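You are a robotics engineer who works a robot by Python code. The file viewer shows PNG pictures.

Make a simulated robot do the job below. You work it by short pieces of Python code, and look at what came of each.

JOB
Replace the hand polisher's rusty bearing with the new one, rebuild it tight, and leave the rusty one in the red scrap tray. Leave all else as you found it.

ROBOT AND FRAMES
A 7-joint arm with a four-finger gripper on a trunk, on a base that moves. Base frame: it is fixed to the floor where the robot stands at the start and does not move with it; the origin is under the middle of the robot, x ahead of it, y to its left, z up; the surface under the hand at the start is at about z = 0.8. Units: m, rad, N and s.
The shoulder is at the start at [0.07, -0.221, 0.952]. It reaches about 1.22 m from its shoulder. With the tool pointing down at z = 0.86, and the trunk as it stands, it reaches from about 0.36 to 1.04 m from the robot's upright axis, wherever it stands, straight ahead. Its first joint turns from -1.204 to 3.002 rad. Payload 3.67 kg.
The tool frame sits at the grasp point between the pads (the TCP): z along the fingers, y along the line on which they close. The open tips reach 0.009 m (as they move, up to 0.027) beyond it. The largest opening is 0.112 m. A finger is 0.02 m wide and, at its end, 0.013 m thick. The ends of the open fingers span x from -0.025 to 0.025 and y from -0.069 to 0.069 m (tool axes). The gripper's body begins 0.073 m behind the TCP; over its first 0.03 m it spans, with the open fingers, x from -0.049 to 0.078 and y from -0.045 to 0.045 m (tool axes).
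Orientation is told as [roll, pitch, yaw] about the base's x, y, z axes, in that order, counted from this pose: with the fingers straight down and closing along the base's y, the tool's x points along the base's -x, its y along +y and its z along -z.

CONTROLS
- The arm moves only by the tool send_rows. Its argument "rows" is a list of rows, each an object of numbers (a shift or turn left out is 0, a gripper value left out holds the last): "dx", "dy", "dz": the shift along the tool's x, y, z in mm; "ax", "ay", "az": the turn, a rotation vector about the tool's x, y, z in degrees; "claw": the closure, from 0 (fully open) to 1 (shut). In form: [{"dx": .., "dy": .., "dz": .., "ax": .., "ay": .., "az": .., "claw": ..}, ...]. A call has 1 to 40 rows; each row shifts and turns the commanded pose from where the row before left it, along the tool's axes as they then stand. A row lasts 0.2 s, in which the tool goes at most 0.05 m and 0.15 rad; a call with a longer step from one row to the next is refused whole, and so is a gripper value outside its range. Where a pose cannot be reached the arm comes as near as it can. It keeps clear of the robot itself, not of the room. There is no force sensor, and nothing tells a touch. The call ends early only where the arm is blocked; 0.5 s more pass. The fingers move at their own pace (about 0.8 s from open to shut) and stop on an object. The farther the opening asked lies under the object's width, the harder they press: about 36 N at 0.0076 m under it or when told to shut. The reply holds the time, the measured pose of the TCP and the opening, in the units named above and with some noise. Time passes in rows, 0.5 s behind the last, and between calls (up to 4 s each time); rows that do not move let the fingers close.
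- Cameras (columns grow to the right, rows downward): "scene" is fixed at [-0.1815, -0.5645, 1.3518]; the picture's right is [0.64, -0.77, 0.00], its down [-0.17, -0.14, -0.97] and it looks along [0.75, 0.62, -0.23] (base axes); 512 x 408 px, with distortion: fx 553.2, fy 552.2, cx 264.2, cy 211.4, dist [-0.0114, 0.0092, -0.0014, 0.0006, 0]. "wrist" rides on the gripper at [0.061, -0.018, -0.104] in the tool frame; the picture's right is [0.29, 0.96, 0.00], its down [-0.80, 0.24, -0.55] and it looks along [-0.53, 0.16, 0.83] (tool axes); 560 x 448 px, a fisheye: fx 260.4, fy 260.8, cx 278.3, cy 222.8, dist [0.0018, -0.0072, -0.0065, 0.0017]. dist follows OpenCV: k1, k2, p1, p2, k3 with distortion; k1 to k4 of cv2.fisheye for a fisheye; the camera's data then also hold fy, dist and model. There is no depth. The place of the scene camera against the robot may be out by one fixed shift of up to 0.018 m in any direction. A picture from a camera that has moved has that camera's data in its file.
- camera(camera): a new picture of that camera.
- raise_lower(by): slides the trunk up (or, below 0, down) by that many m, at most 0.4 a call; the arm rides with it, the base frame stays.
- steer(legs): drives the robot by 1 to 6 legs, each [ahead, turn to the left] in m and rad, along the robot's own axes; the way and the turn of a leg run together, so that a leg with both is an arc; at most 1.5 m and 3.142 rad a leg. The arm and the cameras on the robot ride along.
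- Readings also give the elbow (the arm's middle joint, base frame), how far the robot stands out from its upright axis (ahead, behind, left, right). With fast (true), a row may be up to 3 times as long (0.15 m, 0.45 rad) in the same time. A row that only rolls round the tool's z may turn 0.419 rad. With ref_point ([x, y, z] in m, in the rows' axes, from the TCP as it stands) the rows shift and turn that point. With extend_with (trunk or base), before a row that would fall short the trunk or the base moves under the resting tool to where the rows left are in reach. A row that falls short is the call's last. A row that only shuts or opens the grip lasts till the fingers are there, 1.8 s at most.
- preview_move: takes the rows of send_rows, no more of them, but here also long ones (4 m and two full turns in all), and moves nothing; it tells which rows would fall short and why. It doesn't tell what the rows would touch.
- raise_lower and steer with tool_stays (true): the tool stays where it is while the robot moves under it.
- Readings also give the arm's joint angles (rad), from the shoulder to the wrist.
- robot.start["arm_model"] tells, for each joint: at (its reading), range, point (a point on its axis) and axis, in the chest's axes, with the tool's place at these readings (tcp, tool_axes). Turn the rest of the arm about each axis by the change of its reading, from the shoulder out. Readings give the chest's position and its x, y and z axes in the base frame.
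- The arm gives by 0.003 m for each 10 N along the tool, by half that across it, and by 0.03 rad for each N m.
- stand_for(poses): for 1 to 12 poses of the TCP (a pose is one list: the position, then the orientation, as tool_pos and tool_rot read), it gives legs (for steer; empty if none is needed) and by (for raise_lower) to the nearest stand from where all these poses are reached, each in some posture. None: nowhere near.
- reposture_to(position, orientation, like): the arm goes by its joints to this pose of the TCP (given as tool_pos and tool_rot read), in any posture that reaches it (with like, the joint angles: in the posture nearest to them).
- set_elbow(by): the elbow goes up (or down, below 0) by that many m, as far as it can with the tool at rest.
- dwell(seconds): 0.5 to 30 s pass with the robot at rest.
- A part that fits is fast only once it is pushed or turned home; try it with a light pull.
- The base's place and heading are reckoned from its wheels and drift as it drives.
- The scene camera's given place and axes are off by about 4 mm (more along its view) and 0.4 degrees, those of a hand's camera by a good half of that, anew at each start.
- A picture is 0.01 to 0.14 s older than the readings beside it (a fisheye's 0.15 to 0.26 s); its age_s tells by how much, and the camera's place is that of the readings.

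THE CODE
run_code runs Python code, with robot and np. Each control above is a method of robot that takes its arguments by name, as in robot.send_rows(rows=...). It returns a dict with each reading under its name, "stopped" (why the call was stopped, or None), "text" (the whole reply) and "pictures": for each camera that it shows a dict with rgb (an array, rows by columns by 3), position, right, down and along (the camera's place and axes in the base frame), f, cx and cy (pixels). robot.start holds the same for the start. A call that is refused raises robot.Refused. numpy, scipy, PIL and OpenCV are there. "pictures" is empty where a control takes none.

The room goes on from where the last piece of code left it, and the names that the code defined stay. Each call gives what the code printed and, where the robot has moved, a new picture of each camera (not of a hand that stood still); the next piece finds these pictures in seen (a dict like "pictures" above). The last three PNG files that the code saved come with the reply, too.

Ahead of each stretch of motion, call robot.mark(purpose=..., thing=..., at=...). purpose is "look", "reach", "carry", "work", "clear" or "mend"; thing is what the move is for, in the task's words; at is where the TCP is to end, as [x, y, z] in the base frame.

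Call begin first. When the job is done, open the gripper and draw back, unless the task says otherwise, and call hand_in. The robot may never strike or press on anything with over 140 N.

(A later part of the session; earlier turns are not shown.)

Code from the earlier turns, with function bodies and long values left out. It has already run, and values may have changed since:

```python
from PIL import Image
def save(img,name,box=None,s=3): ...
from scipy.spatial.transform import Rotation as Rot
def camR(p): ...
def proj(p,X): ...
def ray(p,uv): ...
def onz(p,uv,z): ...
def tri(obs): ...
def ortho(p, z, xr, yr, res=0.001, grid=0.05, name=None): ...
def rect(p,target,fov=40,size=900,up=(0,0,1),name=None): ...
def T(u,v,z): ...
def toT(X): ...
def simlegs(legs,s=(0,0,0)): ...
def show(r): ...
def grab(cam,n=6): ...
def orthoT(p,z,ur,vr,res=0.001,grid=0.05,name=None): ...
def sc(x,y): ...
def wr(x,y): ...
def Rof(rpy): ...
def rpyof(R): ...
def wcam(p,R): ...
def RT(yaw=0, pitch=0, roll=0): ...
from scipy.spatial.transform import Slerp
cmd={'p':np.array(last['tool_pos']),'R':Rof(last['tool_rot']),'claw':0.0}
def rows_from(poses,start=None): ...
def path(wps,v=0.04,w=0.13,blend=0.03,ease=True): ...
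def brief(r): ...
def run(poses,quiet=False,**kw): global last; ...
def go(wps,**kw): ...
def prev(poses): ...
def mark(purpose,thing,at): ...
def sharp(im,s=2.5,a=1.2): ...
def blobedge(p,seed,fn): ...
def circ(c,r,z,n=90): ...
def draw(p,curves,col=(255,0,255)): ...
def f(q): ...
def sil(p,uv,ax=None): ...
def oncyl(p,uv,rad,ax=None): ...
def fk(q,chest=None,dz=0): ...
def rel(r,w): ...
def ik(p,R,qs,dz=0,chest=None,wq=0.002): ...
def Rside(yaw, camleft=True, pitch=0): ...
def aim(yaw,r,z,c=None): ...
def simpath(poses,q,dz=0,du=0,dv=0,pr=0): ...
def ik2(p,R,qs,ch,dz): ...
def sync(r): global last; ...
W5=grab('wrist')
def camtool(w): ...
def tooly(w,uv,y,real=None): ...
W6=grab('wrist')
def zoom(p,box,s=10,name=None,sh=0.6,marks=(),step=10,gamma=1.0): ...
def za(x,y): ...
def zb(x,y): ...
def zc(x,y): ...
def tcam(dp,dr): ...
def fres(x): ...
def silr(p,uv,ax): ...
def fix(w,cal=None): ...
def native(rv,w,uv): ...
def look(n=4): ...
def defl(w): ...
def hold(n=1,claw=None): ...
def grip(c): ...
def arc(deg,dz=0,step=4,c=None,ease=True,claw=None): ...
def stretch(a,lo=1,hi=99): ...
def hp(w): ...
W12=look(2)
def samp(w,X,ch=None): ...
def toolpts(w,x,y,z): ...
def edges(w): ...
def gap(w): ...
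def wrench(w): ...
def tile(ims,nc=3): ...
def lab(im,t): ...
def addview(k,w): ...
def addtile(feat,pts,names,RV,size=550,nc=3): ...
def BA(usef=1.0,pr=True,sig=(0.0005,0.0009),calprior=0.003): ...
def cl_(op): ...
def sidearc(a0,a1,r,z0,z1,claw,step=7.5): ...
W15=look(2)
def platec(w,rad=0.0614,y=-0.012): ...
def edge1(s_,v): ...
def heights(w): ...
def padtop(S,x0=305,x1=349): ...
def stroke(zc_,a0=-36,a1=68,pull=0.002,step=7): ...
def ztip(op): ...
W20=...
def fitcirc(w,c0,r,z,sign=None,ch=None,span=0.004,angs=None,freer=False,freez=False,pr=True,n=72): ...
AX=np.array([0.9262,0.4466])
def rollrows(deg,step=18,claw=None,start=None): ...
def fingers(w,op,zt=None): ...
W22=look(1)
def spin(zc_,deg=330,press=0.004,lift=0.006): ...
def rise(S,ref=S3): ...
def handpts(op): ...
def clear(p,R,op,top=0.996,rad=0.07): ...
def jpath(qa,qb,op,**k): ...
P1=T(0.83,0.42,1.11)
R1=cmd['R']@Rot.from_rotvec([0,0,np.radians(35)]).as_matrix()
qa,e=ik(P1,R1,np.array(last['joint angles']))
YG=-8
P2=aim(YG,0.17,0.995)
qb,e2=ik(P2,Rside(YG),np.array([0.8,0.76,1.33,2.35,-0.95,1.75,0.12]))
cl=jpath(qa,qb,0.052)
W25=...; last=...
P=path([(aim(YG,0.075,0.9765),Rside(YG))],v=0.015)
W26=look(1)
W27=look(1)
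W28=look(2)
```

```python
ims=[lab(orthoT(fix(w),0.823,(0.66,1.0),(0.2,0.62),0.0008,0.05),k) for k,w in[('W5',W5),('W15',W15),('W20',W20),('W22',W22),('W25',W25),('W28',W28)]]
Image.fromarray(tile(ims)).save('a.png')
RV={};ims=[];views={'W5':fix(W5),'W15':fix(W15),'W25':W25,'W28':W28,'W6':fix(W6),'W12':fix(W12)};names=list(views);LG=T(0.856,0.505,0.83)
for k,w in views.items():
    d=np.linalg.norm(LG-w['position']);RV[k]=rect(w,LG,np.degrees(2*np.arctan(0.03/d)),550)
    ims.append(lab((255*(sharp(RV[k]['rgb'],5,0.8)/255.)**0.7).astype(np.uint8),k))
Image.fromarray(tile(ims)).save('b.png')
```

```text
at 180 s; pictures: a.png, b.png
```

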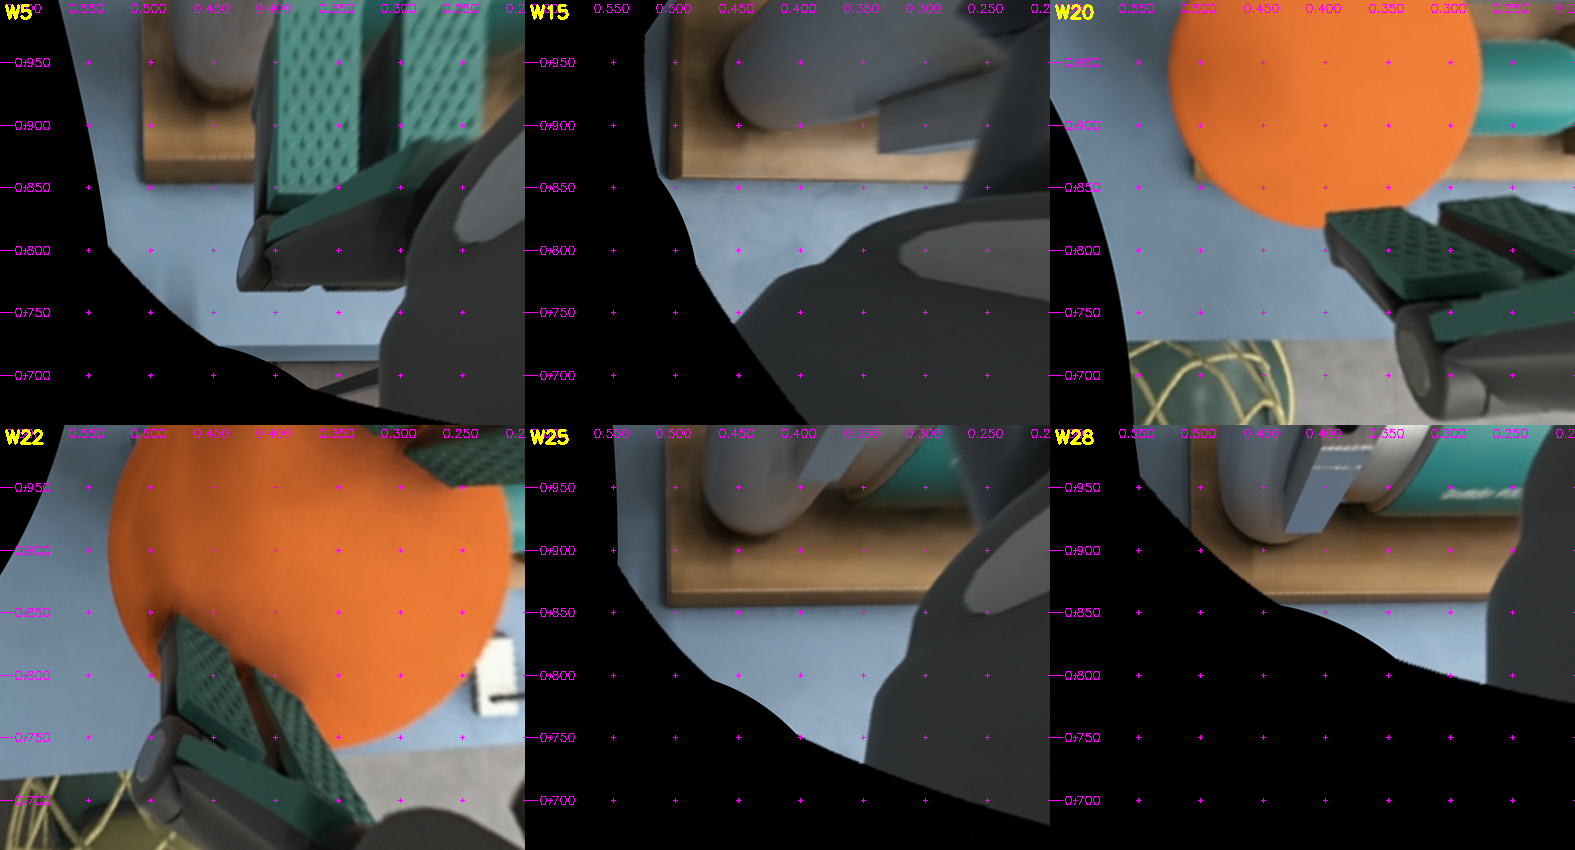

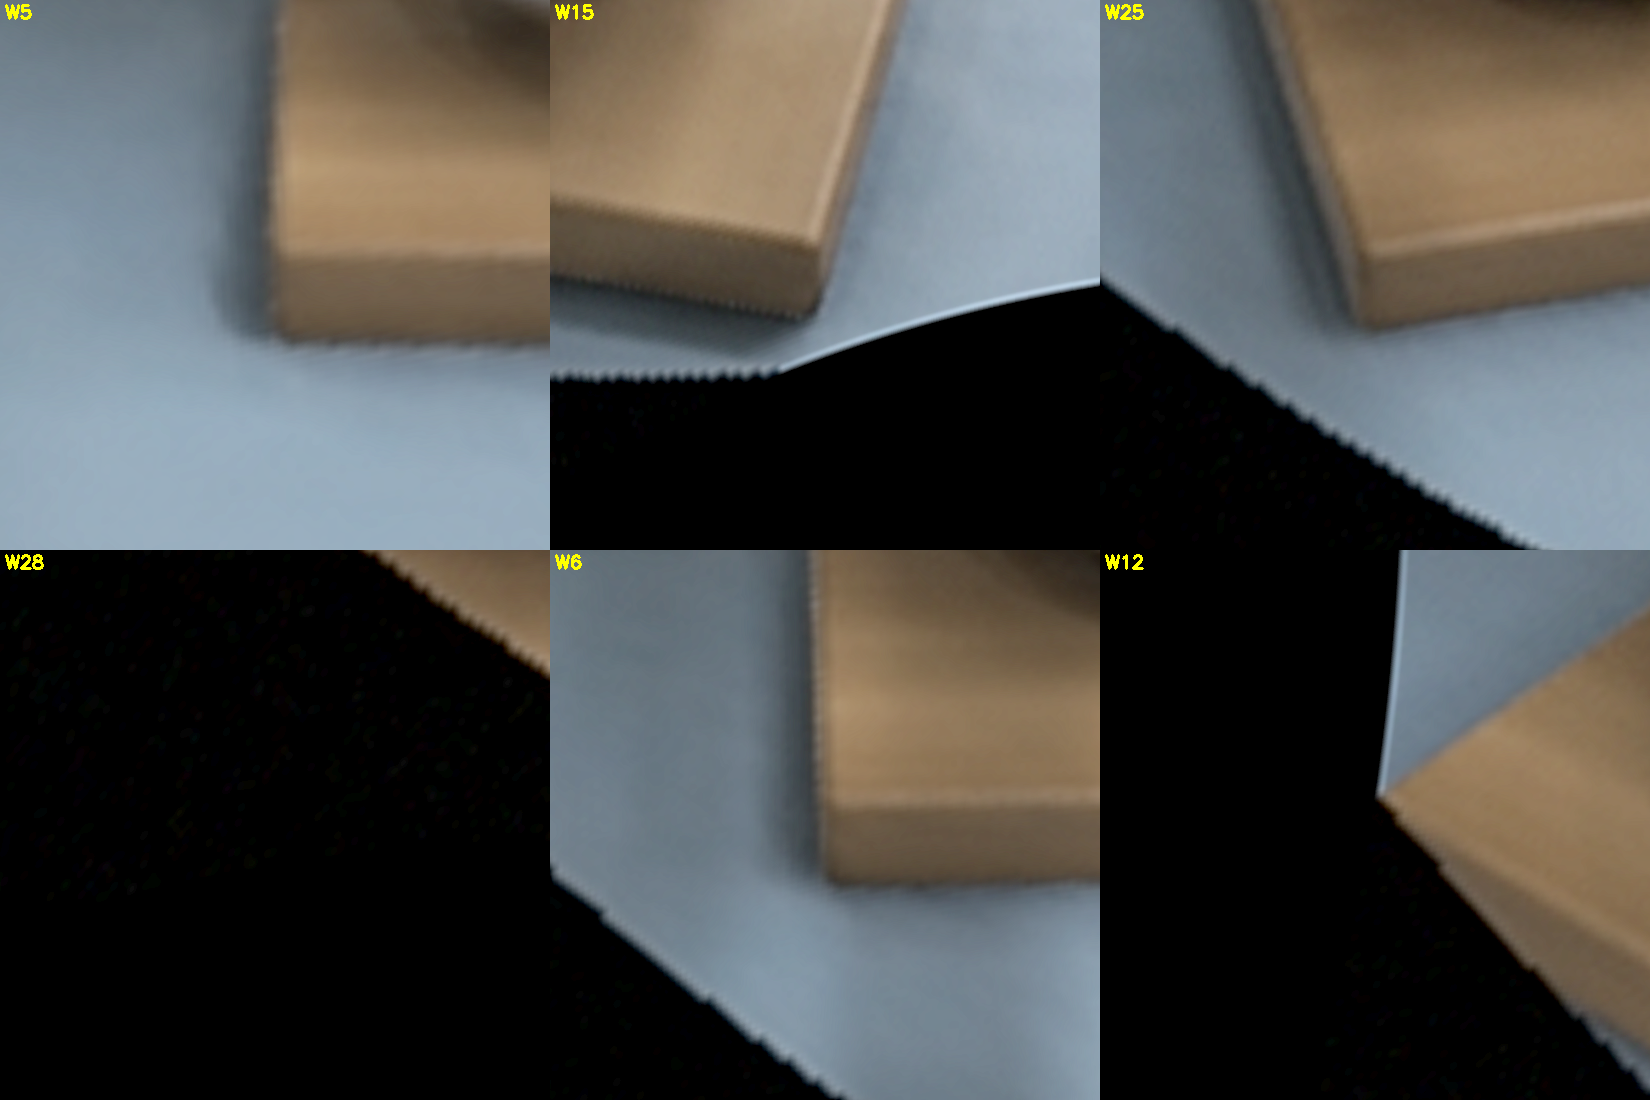

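```python
ZT=0.821;PK=np.array([0.769,0.37])
P=path([(T(0.76,0.405,1.0),Rside(0)),(T(0.697,0.37,0.945),Rside(0)),(aim(0,0.075,0.862,PK),Rside(0))],v=0.03)
r=prev(P);Q,e=simpath(P,np.array(last['joint angles']),pr=2)
if 'every row' in r['text']:
    mark('carry','backing plate with pad',aim(0,0.075,0.847,PK))
    run(P+[P[-1]])
    W29=look(2);wrench(W29);print(platec(W29));rect(W29,T(*PK,0.84),70,1100,name='a.png')
```

```text
every row is in reach
0 [ 0.85  0.88  1.41  2.34 -0.83  1.57  0.15] 0.0 elb [ 0.59 -0.03  1.11] wr [0.62 0.44 1.01]
2 [ 0.8   0.94  1.36  2.4  -0.93  1.6   0.17] 0.0 elb [ 0.56 -0.05  1.11] wr [0.57 0.42 1.  ]
4 [ 0.74  0.99  1.3   2.43 -1.04  1.63  0.2 ] 0.0 elb [ 0.53 -0.07  1.11] wr [0.52 0.4  0.99]
6 [ 0.68  1.02  1.24  2.4  -1.15  1.64  0.27] 0.0 elb [ 0.51 -0.08  1.11] wr [0.49 0.38 0.95]
8 [ 0.63  1.    1.22  2.31 -1.2   1.65  0.34] 0.0 elb [ 0.5  -0.07  1.09] wr [0.47 0.37 0.9 ]
10 [ 0.61  0.96  1.21  2.22 -1.21  1.65  0.39] 0.0 elb [ 0.5  -0.06  1.08] wr [0.47 0.37 0.86]
t 185.2 stop None T [0.6934 0.369  0.8616] ypr [-89.9   0.1  89.8] err mm [-0.6 -1.  -0.4] deg [-0.1  0.2  0.1] open 0.0352 q [0.614, 0.962, 1.197, 2.22, -1.211, 1.656, 0.394] trunk [-0.8, 0.04]
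tool-axes defl mm [-1.12  0.87 -0.66] [-0.99 -0.4  -0.56] deg [ 0.2   0.01 -0.12] [ 0.22  0.08 -0.06]
[-0.0004  0.0635]
at 186 s; pictures: scene, wrist, a.png
```

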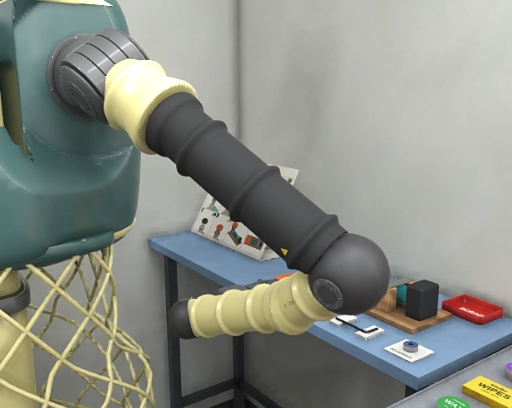

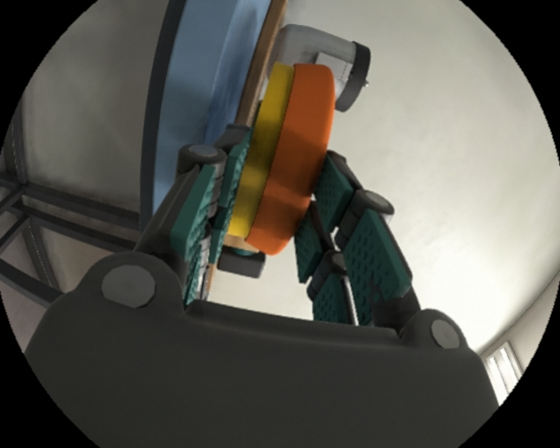

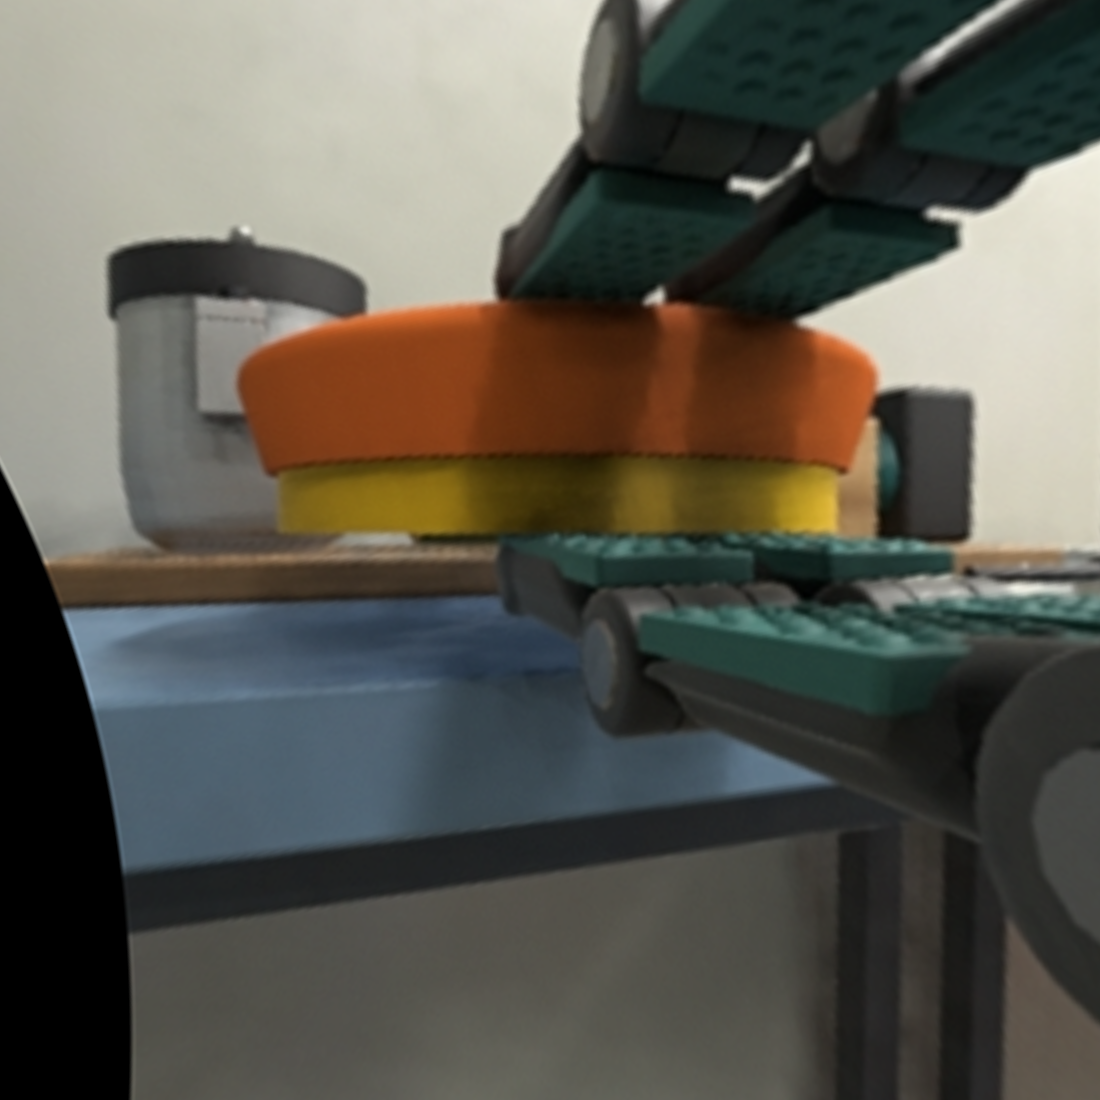

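```python
rv=rect(W29,T(*PK,0.84),70,1100)
def onu(p,uv,u):
    o=toT(p['position']);d=toT(ray(p,uv));return o+d*(u-o[0])/d[0]
print(onu(rv,(300,600),0.855),onu(rv,(300,690),0.727),onu(rv,(130,708),0.727),onu(rv,(480,676),0.727))
go([(aim(0,0.075,0.851,PK),Rside(0),None,0.006),(aim(0,0.075,0.8465,PK),Rside(0),None,0.002)])
W30=look(2);wrench(W30);rv=rect(W30,T(*PK,0.84),70,1100,name='a.png')
```

```text
[0.855  0.4264 0.8215] [0.727  0.4261 0.8194] [0.727  0.451  0.8182] [0.727  0.3961 0.8199]
t 190.5 stop None T [0.695  0.3699 0.848 ] ypr [-90.   -0.1  90.6] err mm [ 1.  -0.1  1.5] deg [ 0.1 -0.6  0. ] open 0.0352 q [0.593, 0.946, 1.208, 2.176, -1.229, 1.656, 0.415] trunk [-0.8, 0.04]
tool-axes defl mm [0.49 1.53 1.37] [-0.08  1.5   0.96] deg [-0.51  0.06 -0.2 ] [-0.64  0.02  0.06]
at 192 s; pictures: scene, wrist, a.png
```

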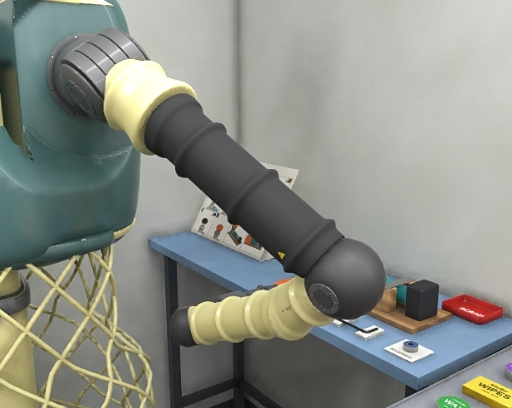

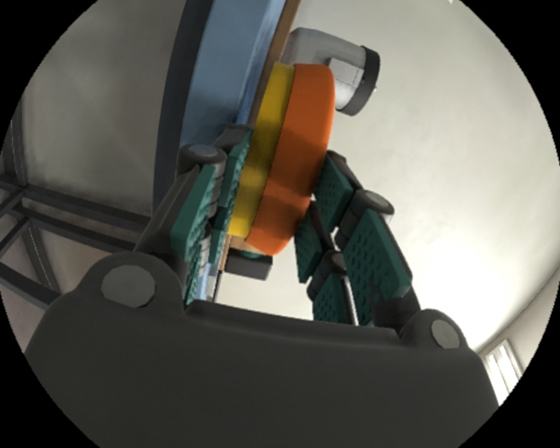

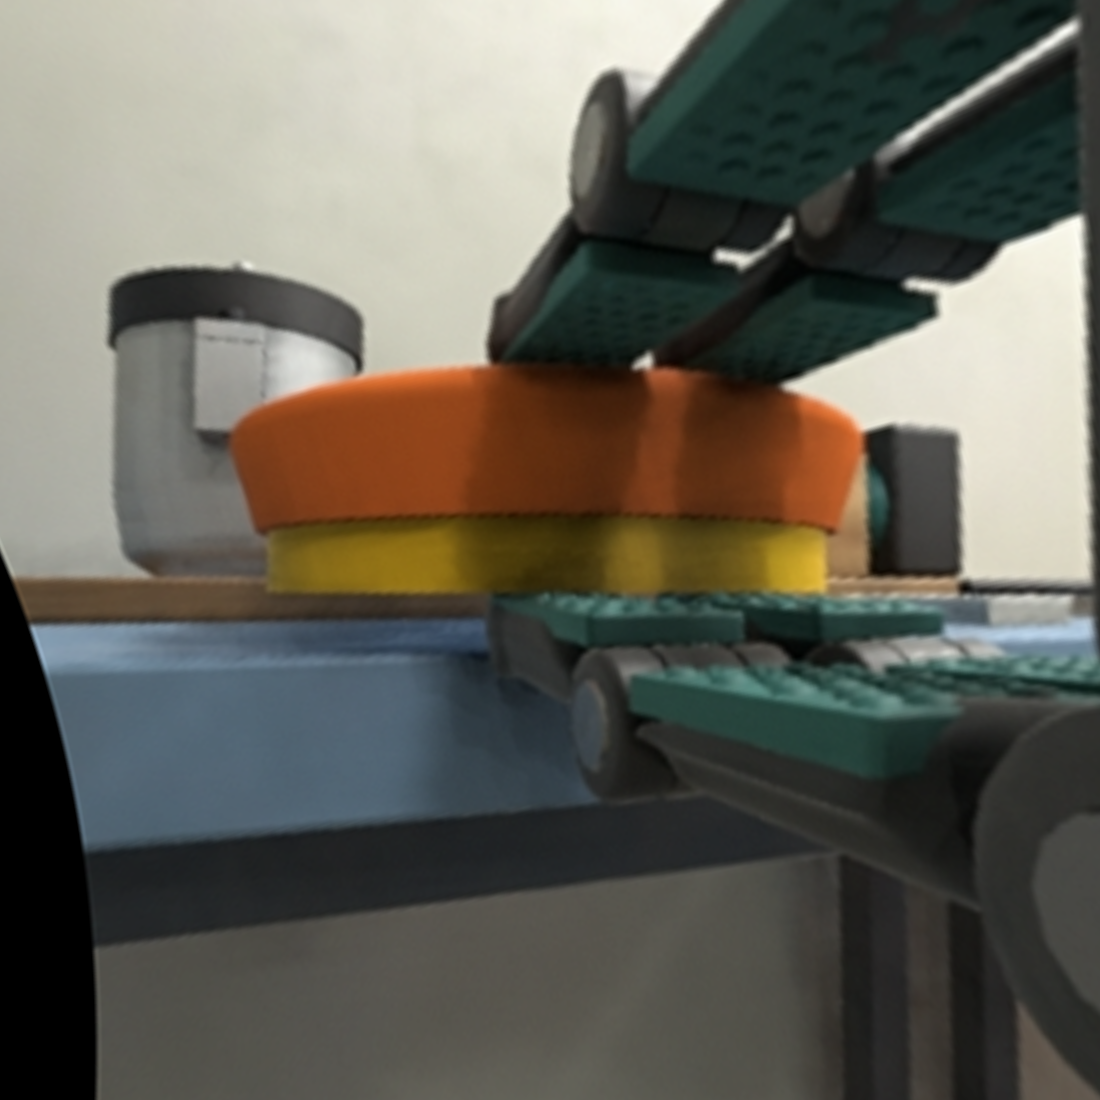

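```python
mark('clear','backing plate with pad',aim(0,0.115,0.85,PK))
pk=aim(0,0.075,0.8482,PK)
run([(pk,Rside(0),1.0),(pk,Rside(0),cl_(0.054)),(pk,Rside(0),cl_(0.054)),(pk,Rside(0),cl_(0.054))],quiet=True)
go([(aim(0,0.115,0.8482,PK),Rside(0))],v=0.014)
W31=look(2);print(platec(W31));rv=rect(W31,T(*PK,0.84),60,1000,name='a.png')
```

```text
t 194.7 stop None T [0.6533 0.3692 0.8471] ypr [-90.    0.2  89.8] err mm [-0.7 -0.8 -1.1] deg [-0.2  0.2  0. ] open 0.0537 q [0.559, 0.949, 1.164, 2.208, -1.276, 1.707, 0.396] trunk [-0.8, 0.04]
[-0.0011  0.0693]
at 195 s; pictures: scene, wrist, a.png
```

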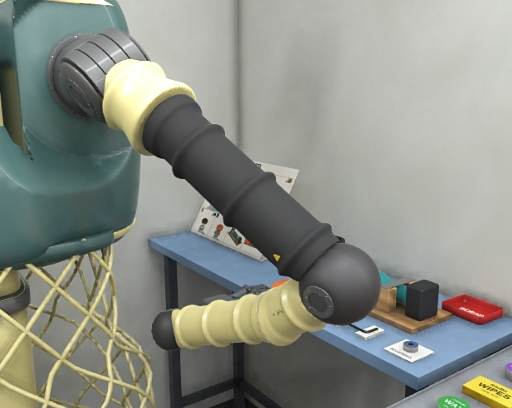

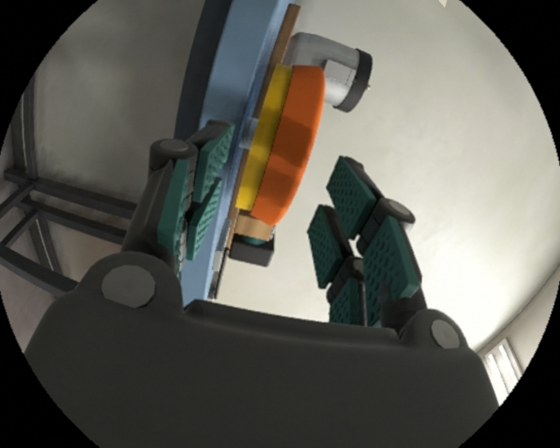

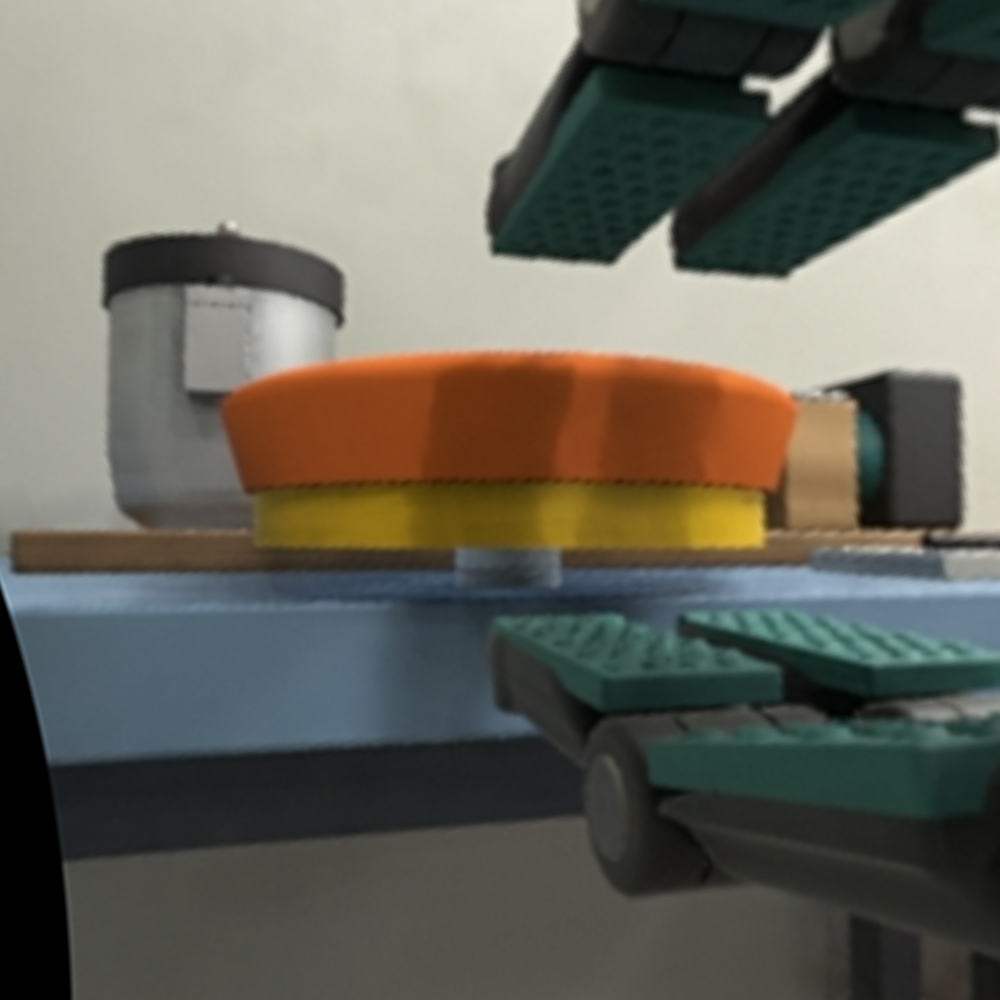

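```python
def slerp(Ra,Rb,s_): return Slerp([0,1],Rot.from_matrix([Ra,Rb]))(s_).as_matrix()
def obst(p,R,op,obs):
    X=toT(p+handpts(op)@R.T);m=[]
    for c,rad,top in obs:
        dr=np.hypot(X[:,0]-c[0],X[:,1]-c[1])-rad;dz=X[:,2]-top
        m.append(np.where((dr>0)&(dz>0),np.hypot(dr,dz),np.maximum(dr,dz)).min())
    return min(m)
def pclear(P,obs): return [round(float(obst(p,R,(1-c)*0.1121,obs)),3) for p,R,c in P]
OB=[(PK,0.07,0.866),(AX,0.067,0.945),(AX,0.01,0.96)]
P=path([(T(0.655,0.37,0.925),Rside(0)),(T(0.775,0.40,0.975),slerp(Rside(0),RT(0),0.35)),(T(0.905,0.445,1.015),RT(0),0.0)],v=0.035)
print(len(P),pclear(P,OB));r=prev(P);Q,e=simpath(P,np.array(last['joint angles']),pr=2)
```

```text
20 [0.023, 0.022, 0.022, 0.026, 0.031, 0.037, 0.044, 0.051, 0.056, 0.059, 0.056, 0.047, 0.04, 0.035, 0.033, 0.035, 0.041, 0.048, 0.056, 0.061]
every row is in reach
0 [ 0.57  0.97  1.17  2.25 -1.28  1.71  0.38] 0.0 elb [ 0.49 -0.06  1.07] wr [0.43 0.37 0.87]
2 [ 0.62  1.02  1.18  2.38 -1.23  1.67  0.28] 0.0 elb [ 0.49 -0.08  1.1 ] wr [0.44 0.37 0.93]
4 [ 0.76  1.1   1.18  2.46 -1.01  1.44  0.13] 0.0 elb [ 0.5  -0.1   1.15] wr [0.48 0.35 0.98]
6 [ 0.91  1.15  1.21  2.46 -0.77  1.19 -0.03] 0.0162 elb [ 0.51 -0.11  1.19] wr [0.55 0.33 1.02]
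8 [ 1.13  1.17  1.21  2.46 -0.34  0.97 -0.3 ] 0.0181 elb [ 0.53 -0.12  1.24] wr [0.61 0.33 1.07]
10 [ 1.35  1.14  1.16  2.46  0.13  0.92 -0.63] 0.005 elb [ 0.56 -0.11  1.28] wr [0.66 0.33 1.13]
12 [ 1.55  1.07  1.1   2.41  0.54  0.9  -0.93] 0.0 elb [ 0.6  -0.09  1.33] wr [0.71 0.35 1.17]
14 [ 1.69  0.96  1.05  2.31  0.94  0.91 -1.24] 0.0 elb [ 0.65 -0.06  1.37] wr [0.77 0.37 1.2 ]
16 [ 1.76  0.85  1.04  2.18  1.27  0.98 -1.55] 0.0 elb [ 0.69 -0.02  1.4 ] wr [0.83 0.4  1.22]
18 [ 1.79  0.73  1.05  2.04  1.52  1.13 -1.82] 0.0 elb [0.73 0.02 1.42] wr [0.89 0.44 1.23]
19 [ 1.79  0.7   1.06  2.01  1.57  1.17 -1.88] 0.0 elb [0.74 0.04 1.43] wr [0.91 0.45 1.24]
at 195 s; pictures: scene, wrist
```

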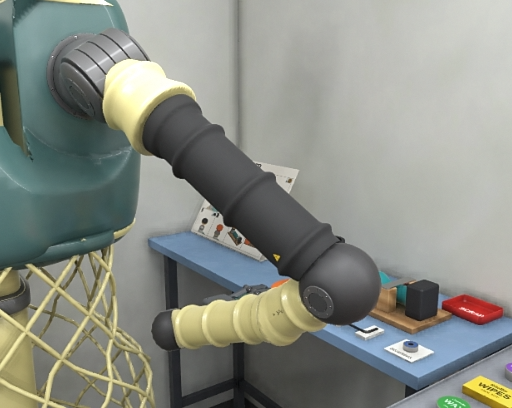

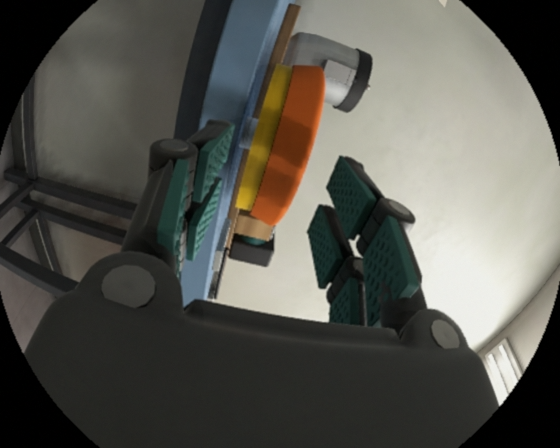

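```python
P=path([(T(0.655,0.37,0.92),Rside(0)),(T(0.79,0.41,0.975),slerp(Rside(0),RT(0),0.28)),(T(0.90,0.443,1.012),slerp(Rside(0),RT(0),0.87),0.0),(T(*AX,0.99),RT(0),0.0,0.02)],v=0.035)
cl=pclear(P,OB);print(len(P),cl);r=prev(P)
if 'every row' in r['text'] and min(cl)>0.018:
    mark('reach','black ring',T(*AX,0.935))
    run(P+[P[-1]])
    W32=look(4);wrench(W32)
    orthoT(W32,0.94,(0.85,1.01),(0.37,0.525),0.00013,0.02,'a.png')
```

```text
20 [0.023, 0.022, 0.019, 0.025, 0.034, 0.044, 0.053, 0.055, 0.046, 0.039, 0.032, 0.028, 0.026, 0.029, 0.033, 0.036, 0.042, 0.043, 0.039, 0.036]
every row is in reach
t 199.3 stop None T [0.9278 0.4463 0.9895] ypr [ 0.2 -0.   0.2] err mm [ 1.6 -0.3 -0.5] deg [0.2 0.  0.2] open 0.1105 q [1.784, 0.66, 1.007, 1.939, 1.578, 1.107, -1.911] trunk [-0.8, 0.04]
tool-axes defl mm [-0.55 -0.55  0.23] [-1.61 -0.3   0.5 ] deg [ 0.01  0.02 -0.25] [-0.17  0.   -0.21]
at 199 s; pictures: scene, wrist, a.png
```

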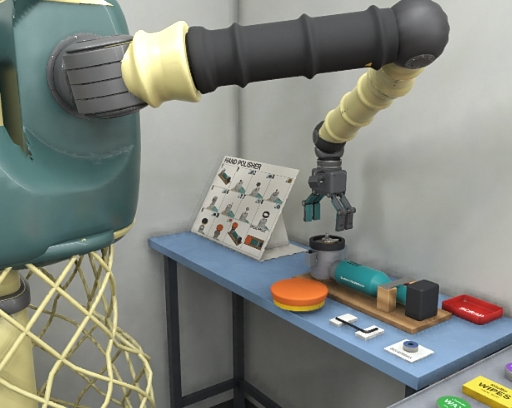

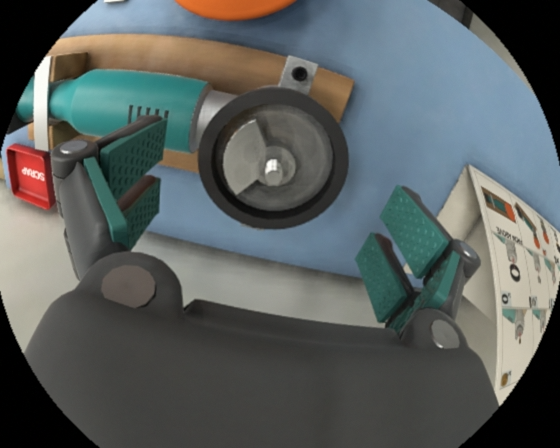

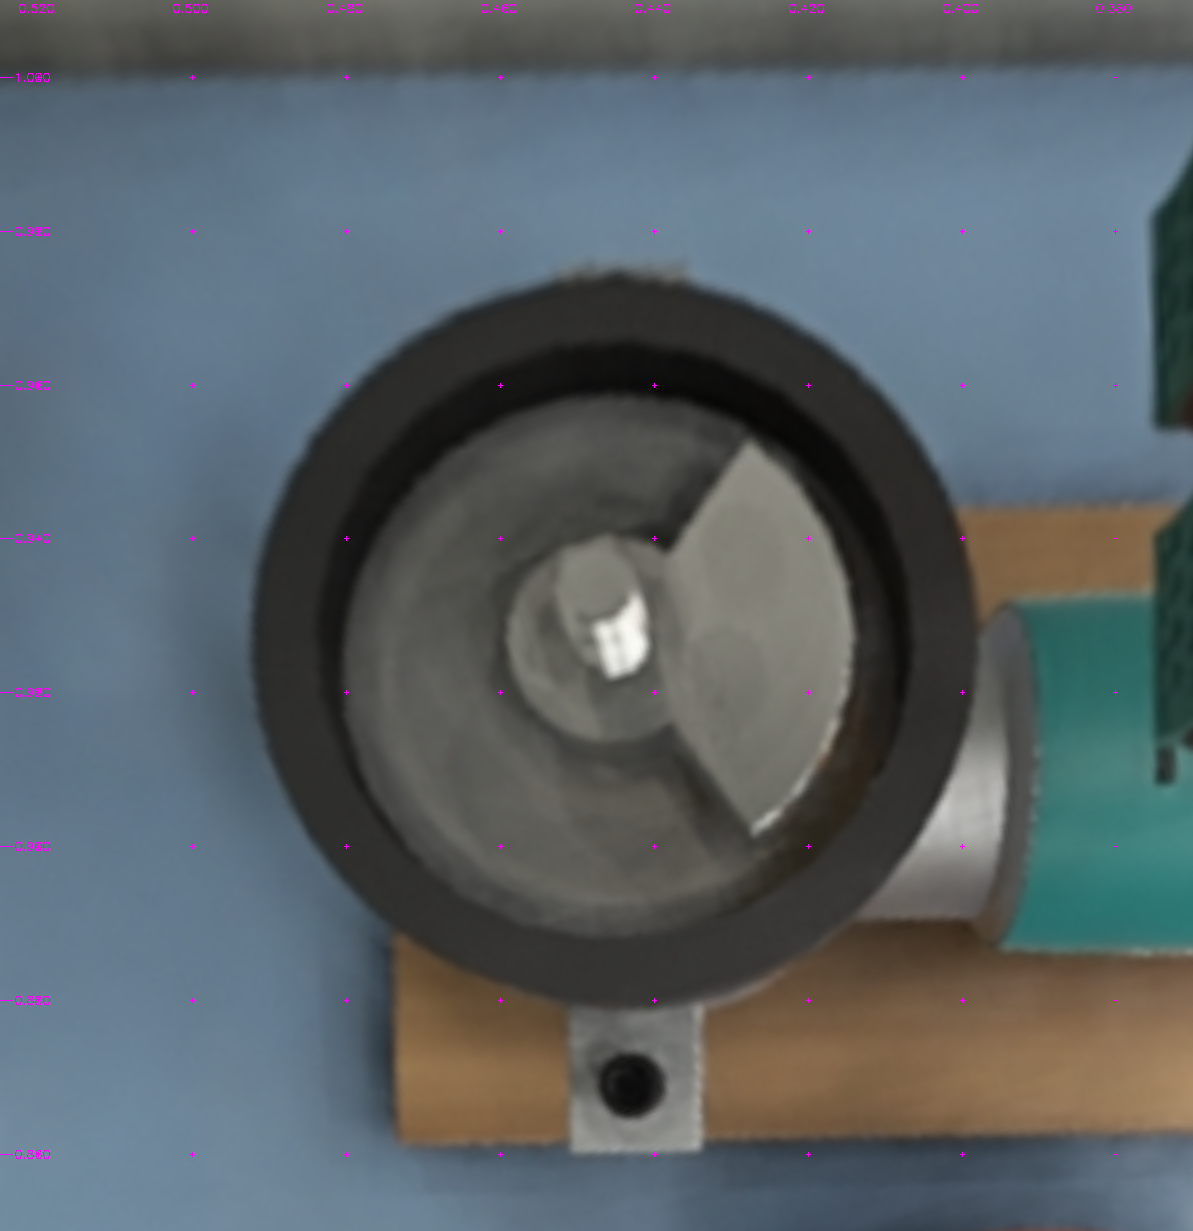

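```python
f=fitcirc(W32,AX,0.0467,0.940,sign=1,angs=np.r_[10:170:5,200:235:5,290:350:5],freer=True)
f=fitcirc(W32,AX,0.0467,0.940,sign=1,angs=np.r_[10:170:5,200:235:5,290:350:5],freez=True)
def settle(P,n=1): return P+[P[-1]]*n
def closing(P,c=1.0,n=3): return P+[(P[-1][0],P[-1][1],c)]*n
Pr=T(*AX,0.942);mark('reach','black ring',Pr)
run(closing(path([(Pr,RT(0))],v=0.02)))
W33=look(1);wrench(W33)
mark('work','black ring',Pr+[0,0,0.02])
go([(Pr+[0,0,0.007],RT(0))],v=0.003)
W34=look(1);wrench(W34)
```

```text
centre [0.9269 0.4451] r 0.0472 z 0.94 mad 0.06 49
centre [0.9262 0.445 ] r 0.0467 z 0.9416 mad 0.06 49
t 201.5 stop None T [0.9269 0.4459 0.9409] ypr [ 0.3 -0.   0.1] err mm [ 0.7 -0.7 -1.1] deg [0.1 0.  0.3] open 0.0928 q [1.717, 0.641, 0.986, 1.904, 1.52, 1.063, -1.901] trunk [-0.8, 0.04]
tool-axes defl mm [-0.76 -0.62 -0.13] [-0.69 -0.74  1.1 ] deg [-0.02 -0.02 -0.3 ] [-0.06  0.   -0.32]
t 202.6 stop None T [0.9272 0.445  0.9488] ypr [0.3 0.1 0.1] err mm [ 1.  -1.6 -0.2] deg [ 0.1 -0.1  0.3] open 0.0928 q [1.728, 0.644, 0.99, 1.911, 1.527, 1.07, -1.902] trunk [-0.8, 0.04]
tool-axes defl mm [-2.13 -0.11  0.44] [-1.01 -1.59  0.2 ] deg [ 0.04 -0.07 -0.37] [-0.06 -0.11 -0.32]
at 203 s; pictures: scene, wrist
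```

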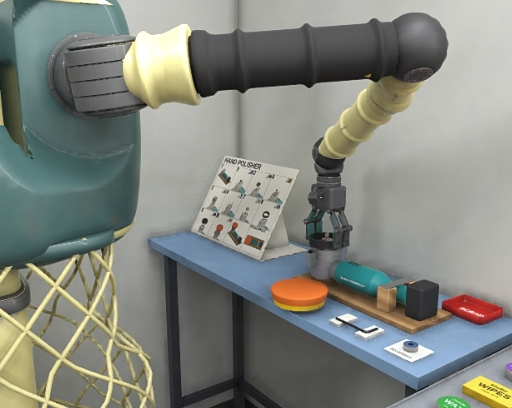

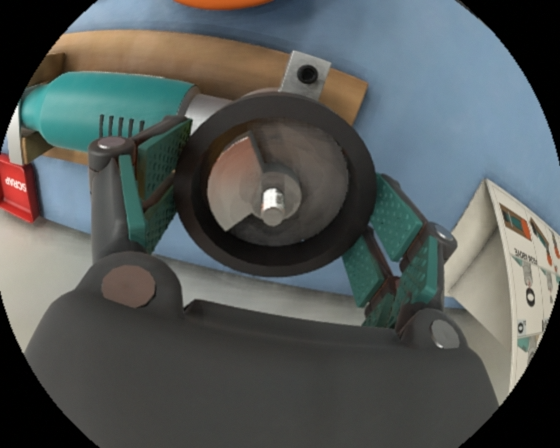

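```python
Image.fromarray(np.hstack([zoom(W33,(160,40,400,290),3.4),zoom(W34,(160,40,400,290),3.4)])).save('a.png')
for w in(W33,W34):
    f=fitcirc(w,AX,0.0467,toT(w['tp'])[2]-0.002,sign=1,angs=np.r_[-40:40:5,140:160:5,200:220:5],freez=True);print(f['z']-toT(w['tp'])[2],f['c']-toT(w['tp'])[:2])
```

```text
centre [0.9251 0.4459] r 0.0467 z 0.9413 mad 0.06 24
-0.0008330280302354387 [-0.0018 -0.0001]
centre [0.9264 0.4463] r 0.0467 z 0.9478 mad 0.09 24
-0.0007161970656608396 [-0.002  -0.0002]
at 203 s; pictures: a.png
```

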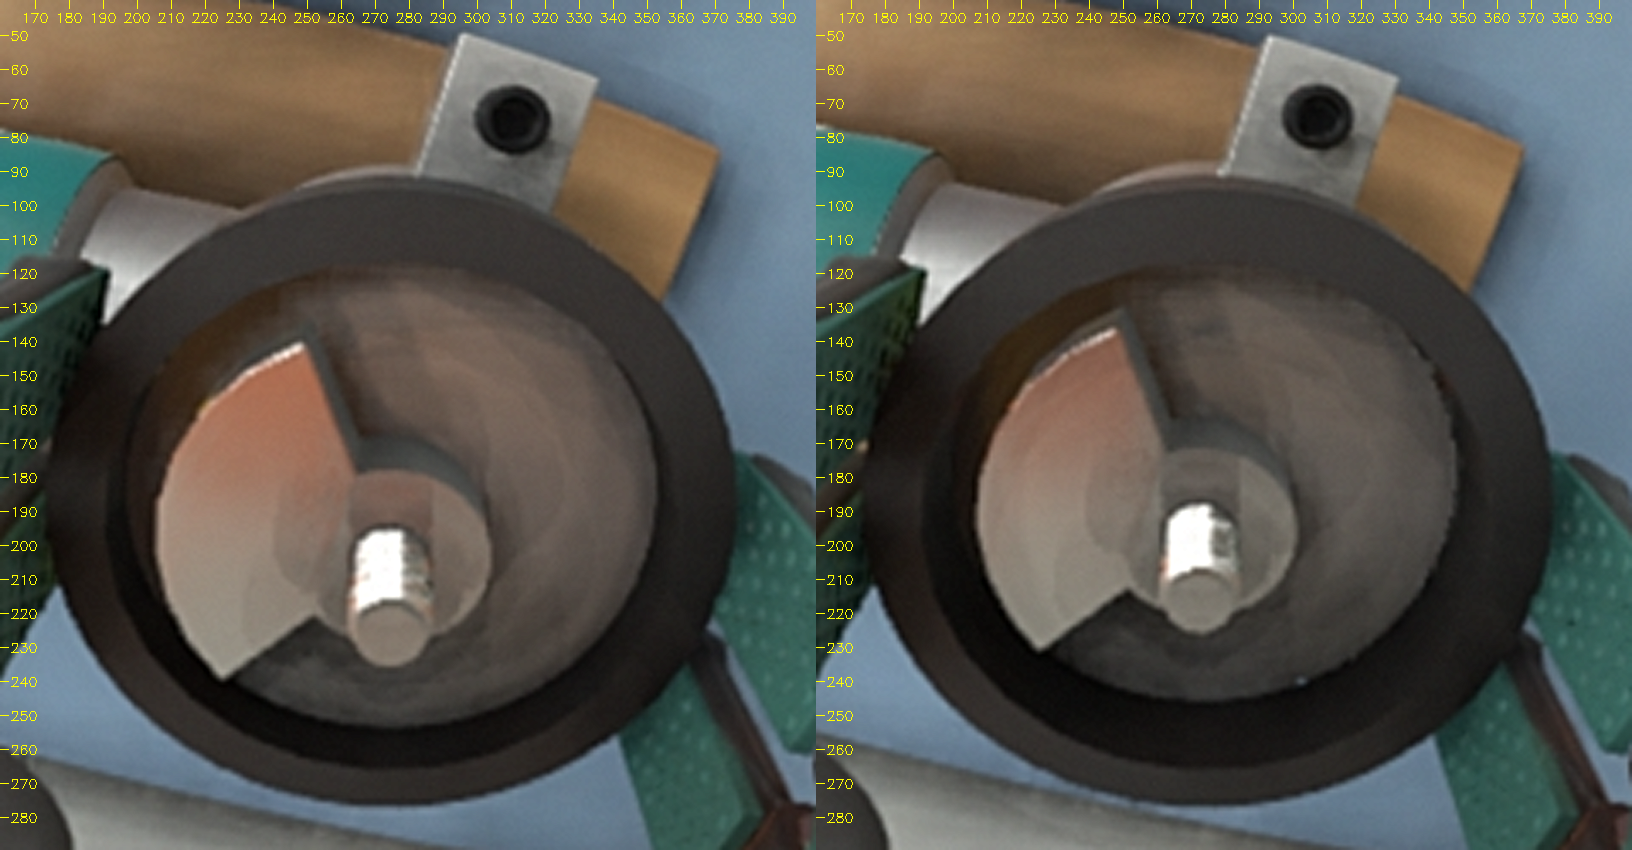

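```python
PR=np.array([0.795,0.80])
mark('carry','black ring',T(*PR,0.84))
P=path([(T(*AX,0.995),RT(0),None,0.025),(T(0.83,0.70,0.97),RT(0)),(T(*PR,0.875),RT(0)),(T(*PR,0.846),RT(0),None,0.015),(T(*PR,0.8392),RT(0),None,0.004)],v=0.045,blend=0.02)
run(settle(P))
W35=look(1);wrench(W35)
```

```text
t 206.1 stop None T [0.7942 0.8007 0.8395] ypr [0.3 0.1 0.1] err mm [-0.8  0.7  0.3] deg [ 0.1 -0.1  0.3] open 0.0928 q [1.51, -0.012, 1.04, 1.7, 1.424, 1.054, -1.374] trunk [-0.8, 0.04]
tool-axes defl mm [-0.21 -0.22 -0.12] [ 0.76  0.69 -0.3 ] deg [ 0.06  0.06 -0.28] [-0.06 -0.11 -0.32]
at 206 s; pictures: scene, wrist
```

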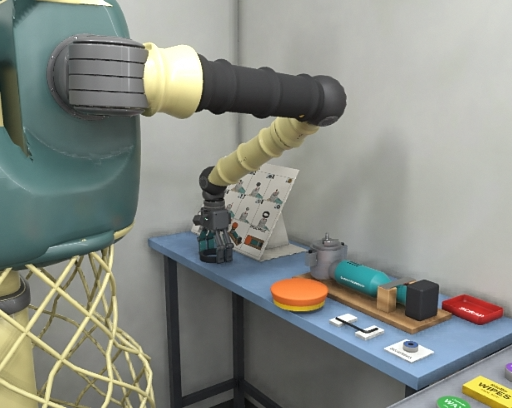

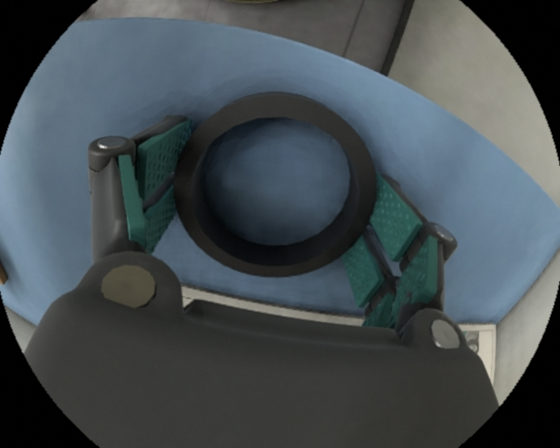

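```python
mark('clear','black ring',T(*PR,0.88))
p0=T(*PR,0.8388)
run([(p0,RT(0),1.0),(p0,RT(0),0.0),(p0,RT(0),0.0),(p0,RT(0),0.0)],quiet=True)
CW=AX+[0,-0.0094]
mark('reach','counterweight',T(*CW,0.958))
P=path([(T(*PR,0.885),RT(0),0.0,0.025),(T(0.85,0.62,1.0),RT(0),cl_(0.08)),(T(0.92,0.45,1.012),RT(0),cl_(0.062)),(T(*CW,0.995),RT(0),None,0.015)],v=0.045,blend=0.03)
print(pclear(P,OB[:1]+[(AX,0.067,0.93),(AX,0.01,0.96)]))
run(settle(P))
W36=look(3);wrench(W36);S36=grab('scene',3)
orthoT(W36,0.942,(0.85,1.01),(0.37,0.525),0.00015,0.02,'a.png')
zoom(S36,(295,215,365,285),14,'b.png');
```

```text
[0.227, 0.226, 0.209, 0.178, 0.149, 0.119, 0.092, 0.069, 0.052, 0.034, 0.025, 0.034, 0.029, 0.025]
t 210.6 stop None T [0.9244 0.4369 0.9949] ypr [0.2 0.1 0.1] err mm [-1.8 -0.3 -0.1] deg [ 0.1 -0.1  0.2] open 0.062 q [1.796, 0.681, 1.009, 1.953, 1.581, 1.119, -1.922] trunk [-0.8, 0.04]
tool-axes defl mm [ 0.22 -0.13 -0.35] [ 1.76 -0.33  0.1 ] deg [ 0.1  -0.07 -0.16] [-0.06 -0.06 -0.21]
at 211 s; pictures: scene, wrist, a.png, b.png
```

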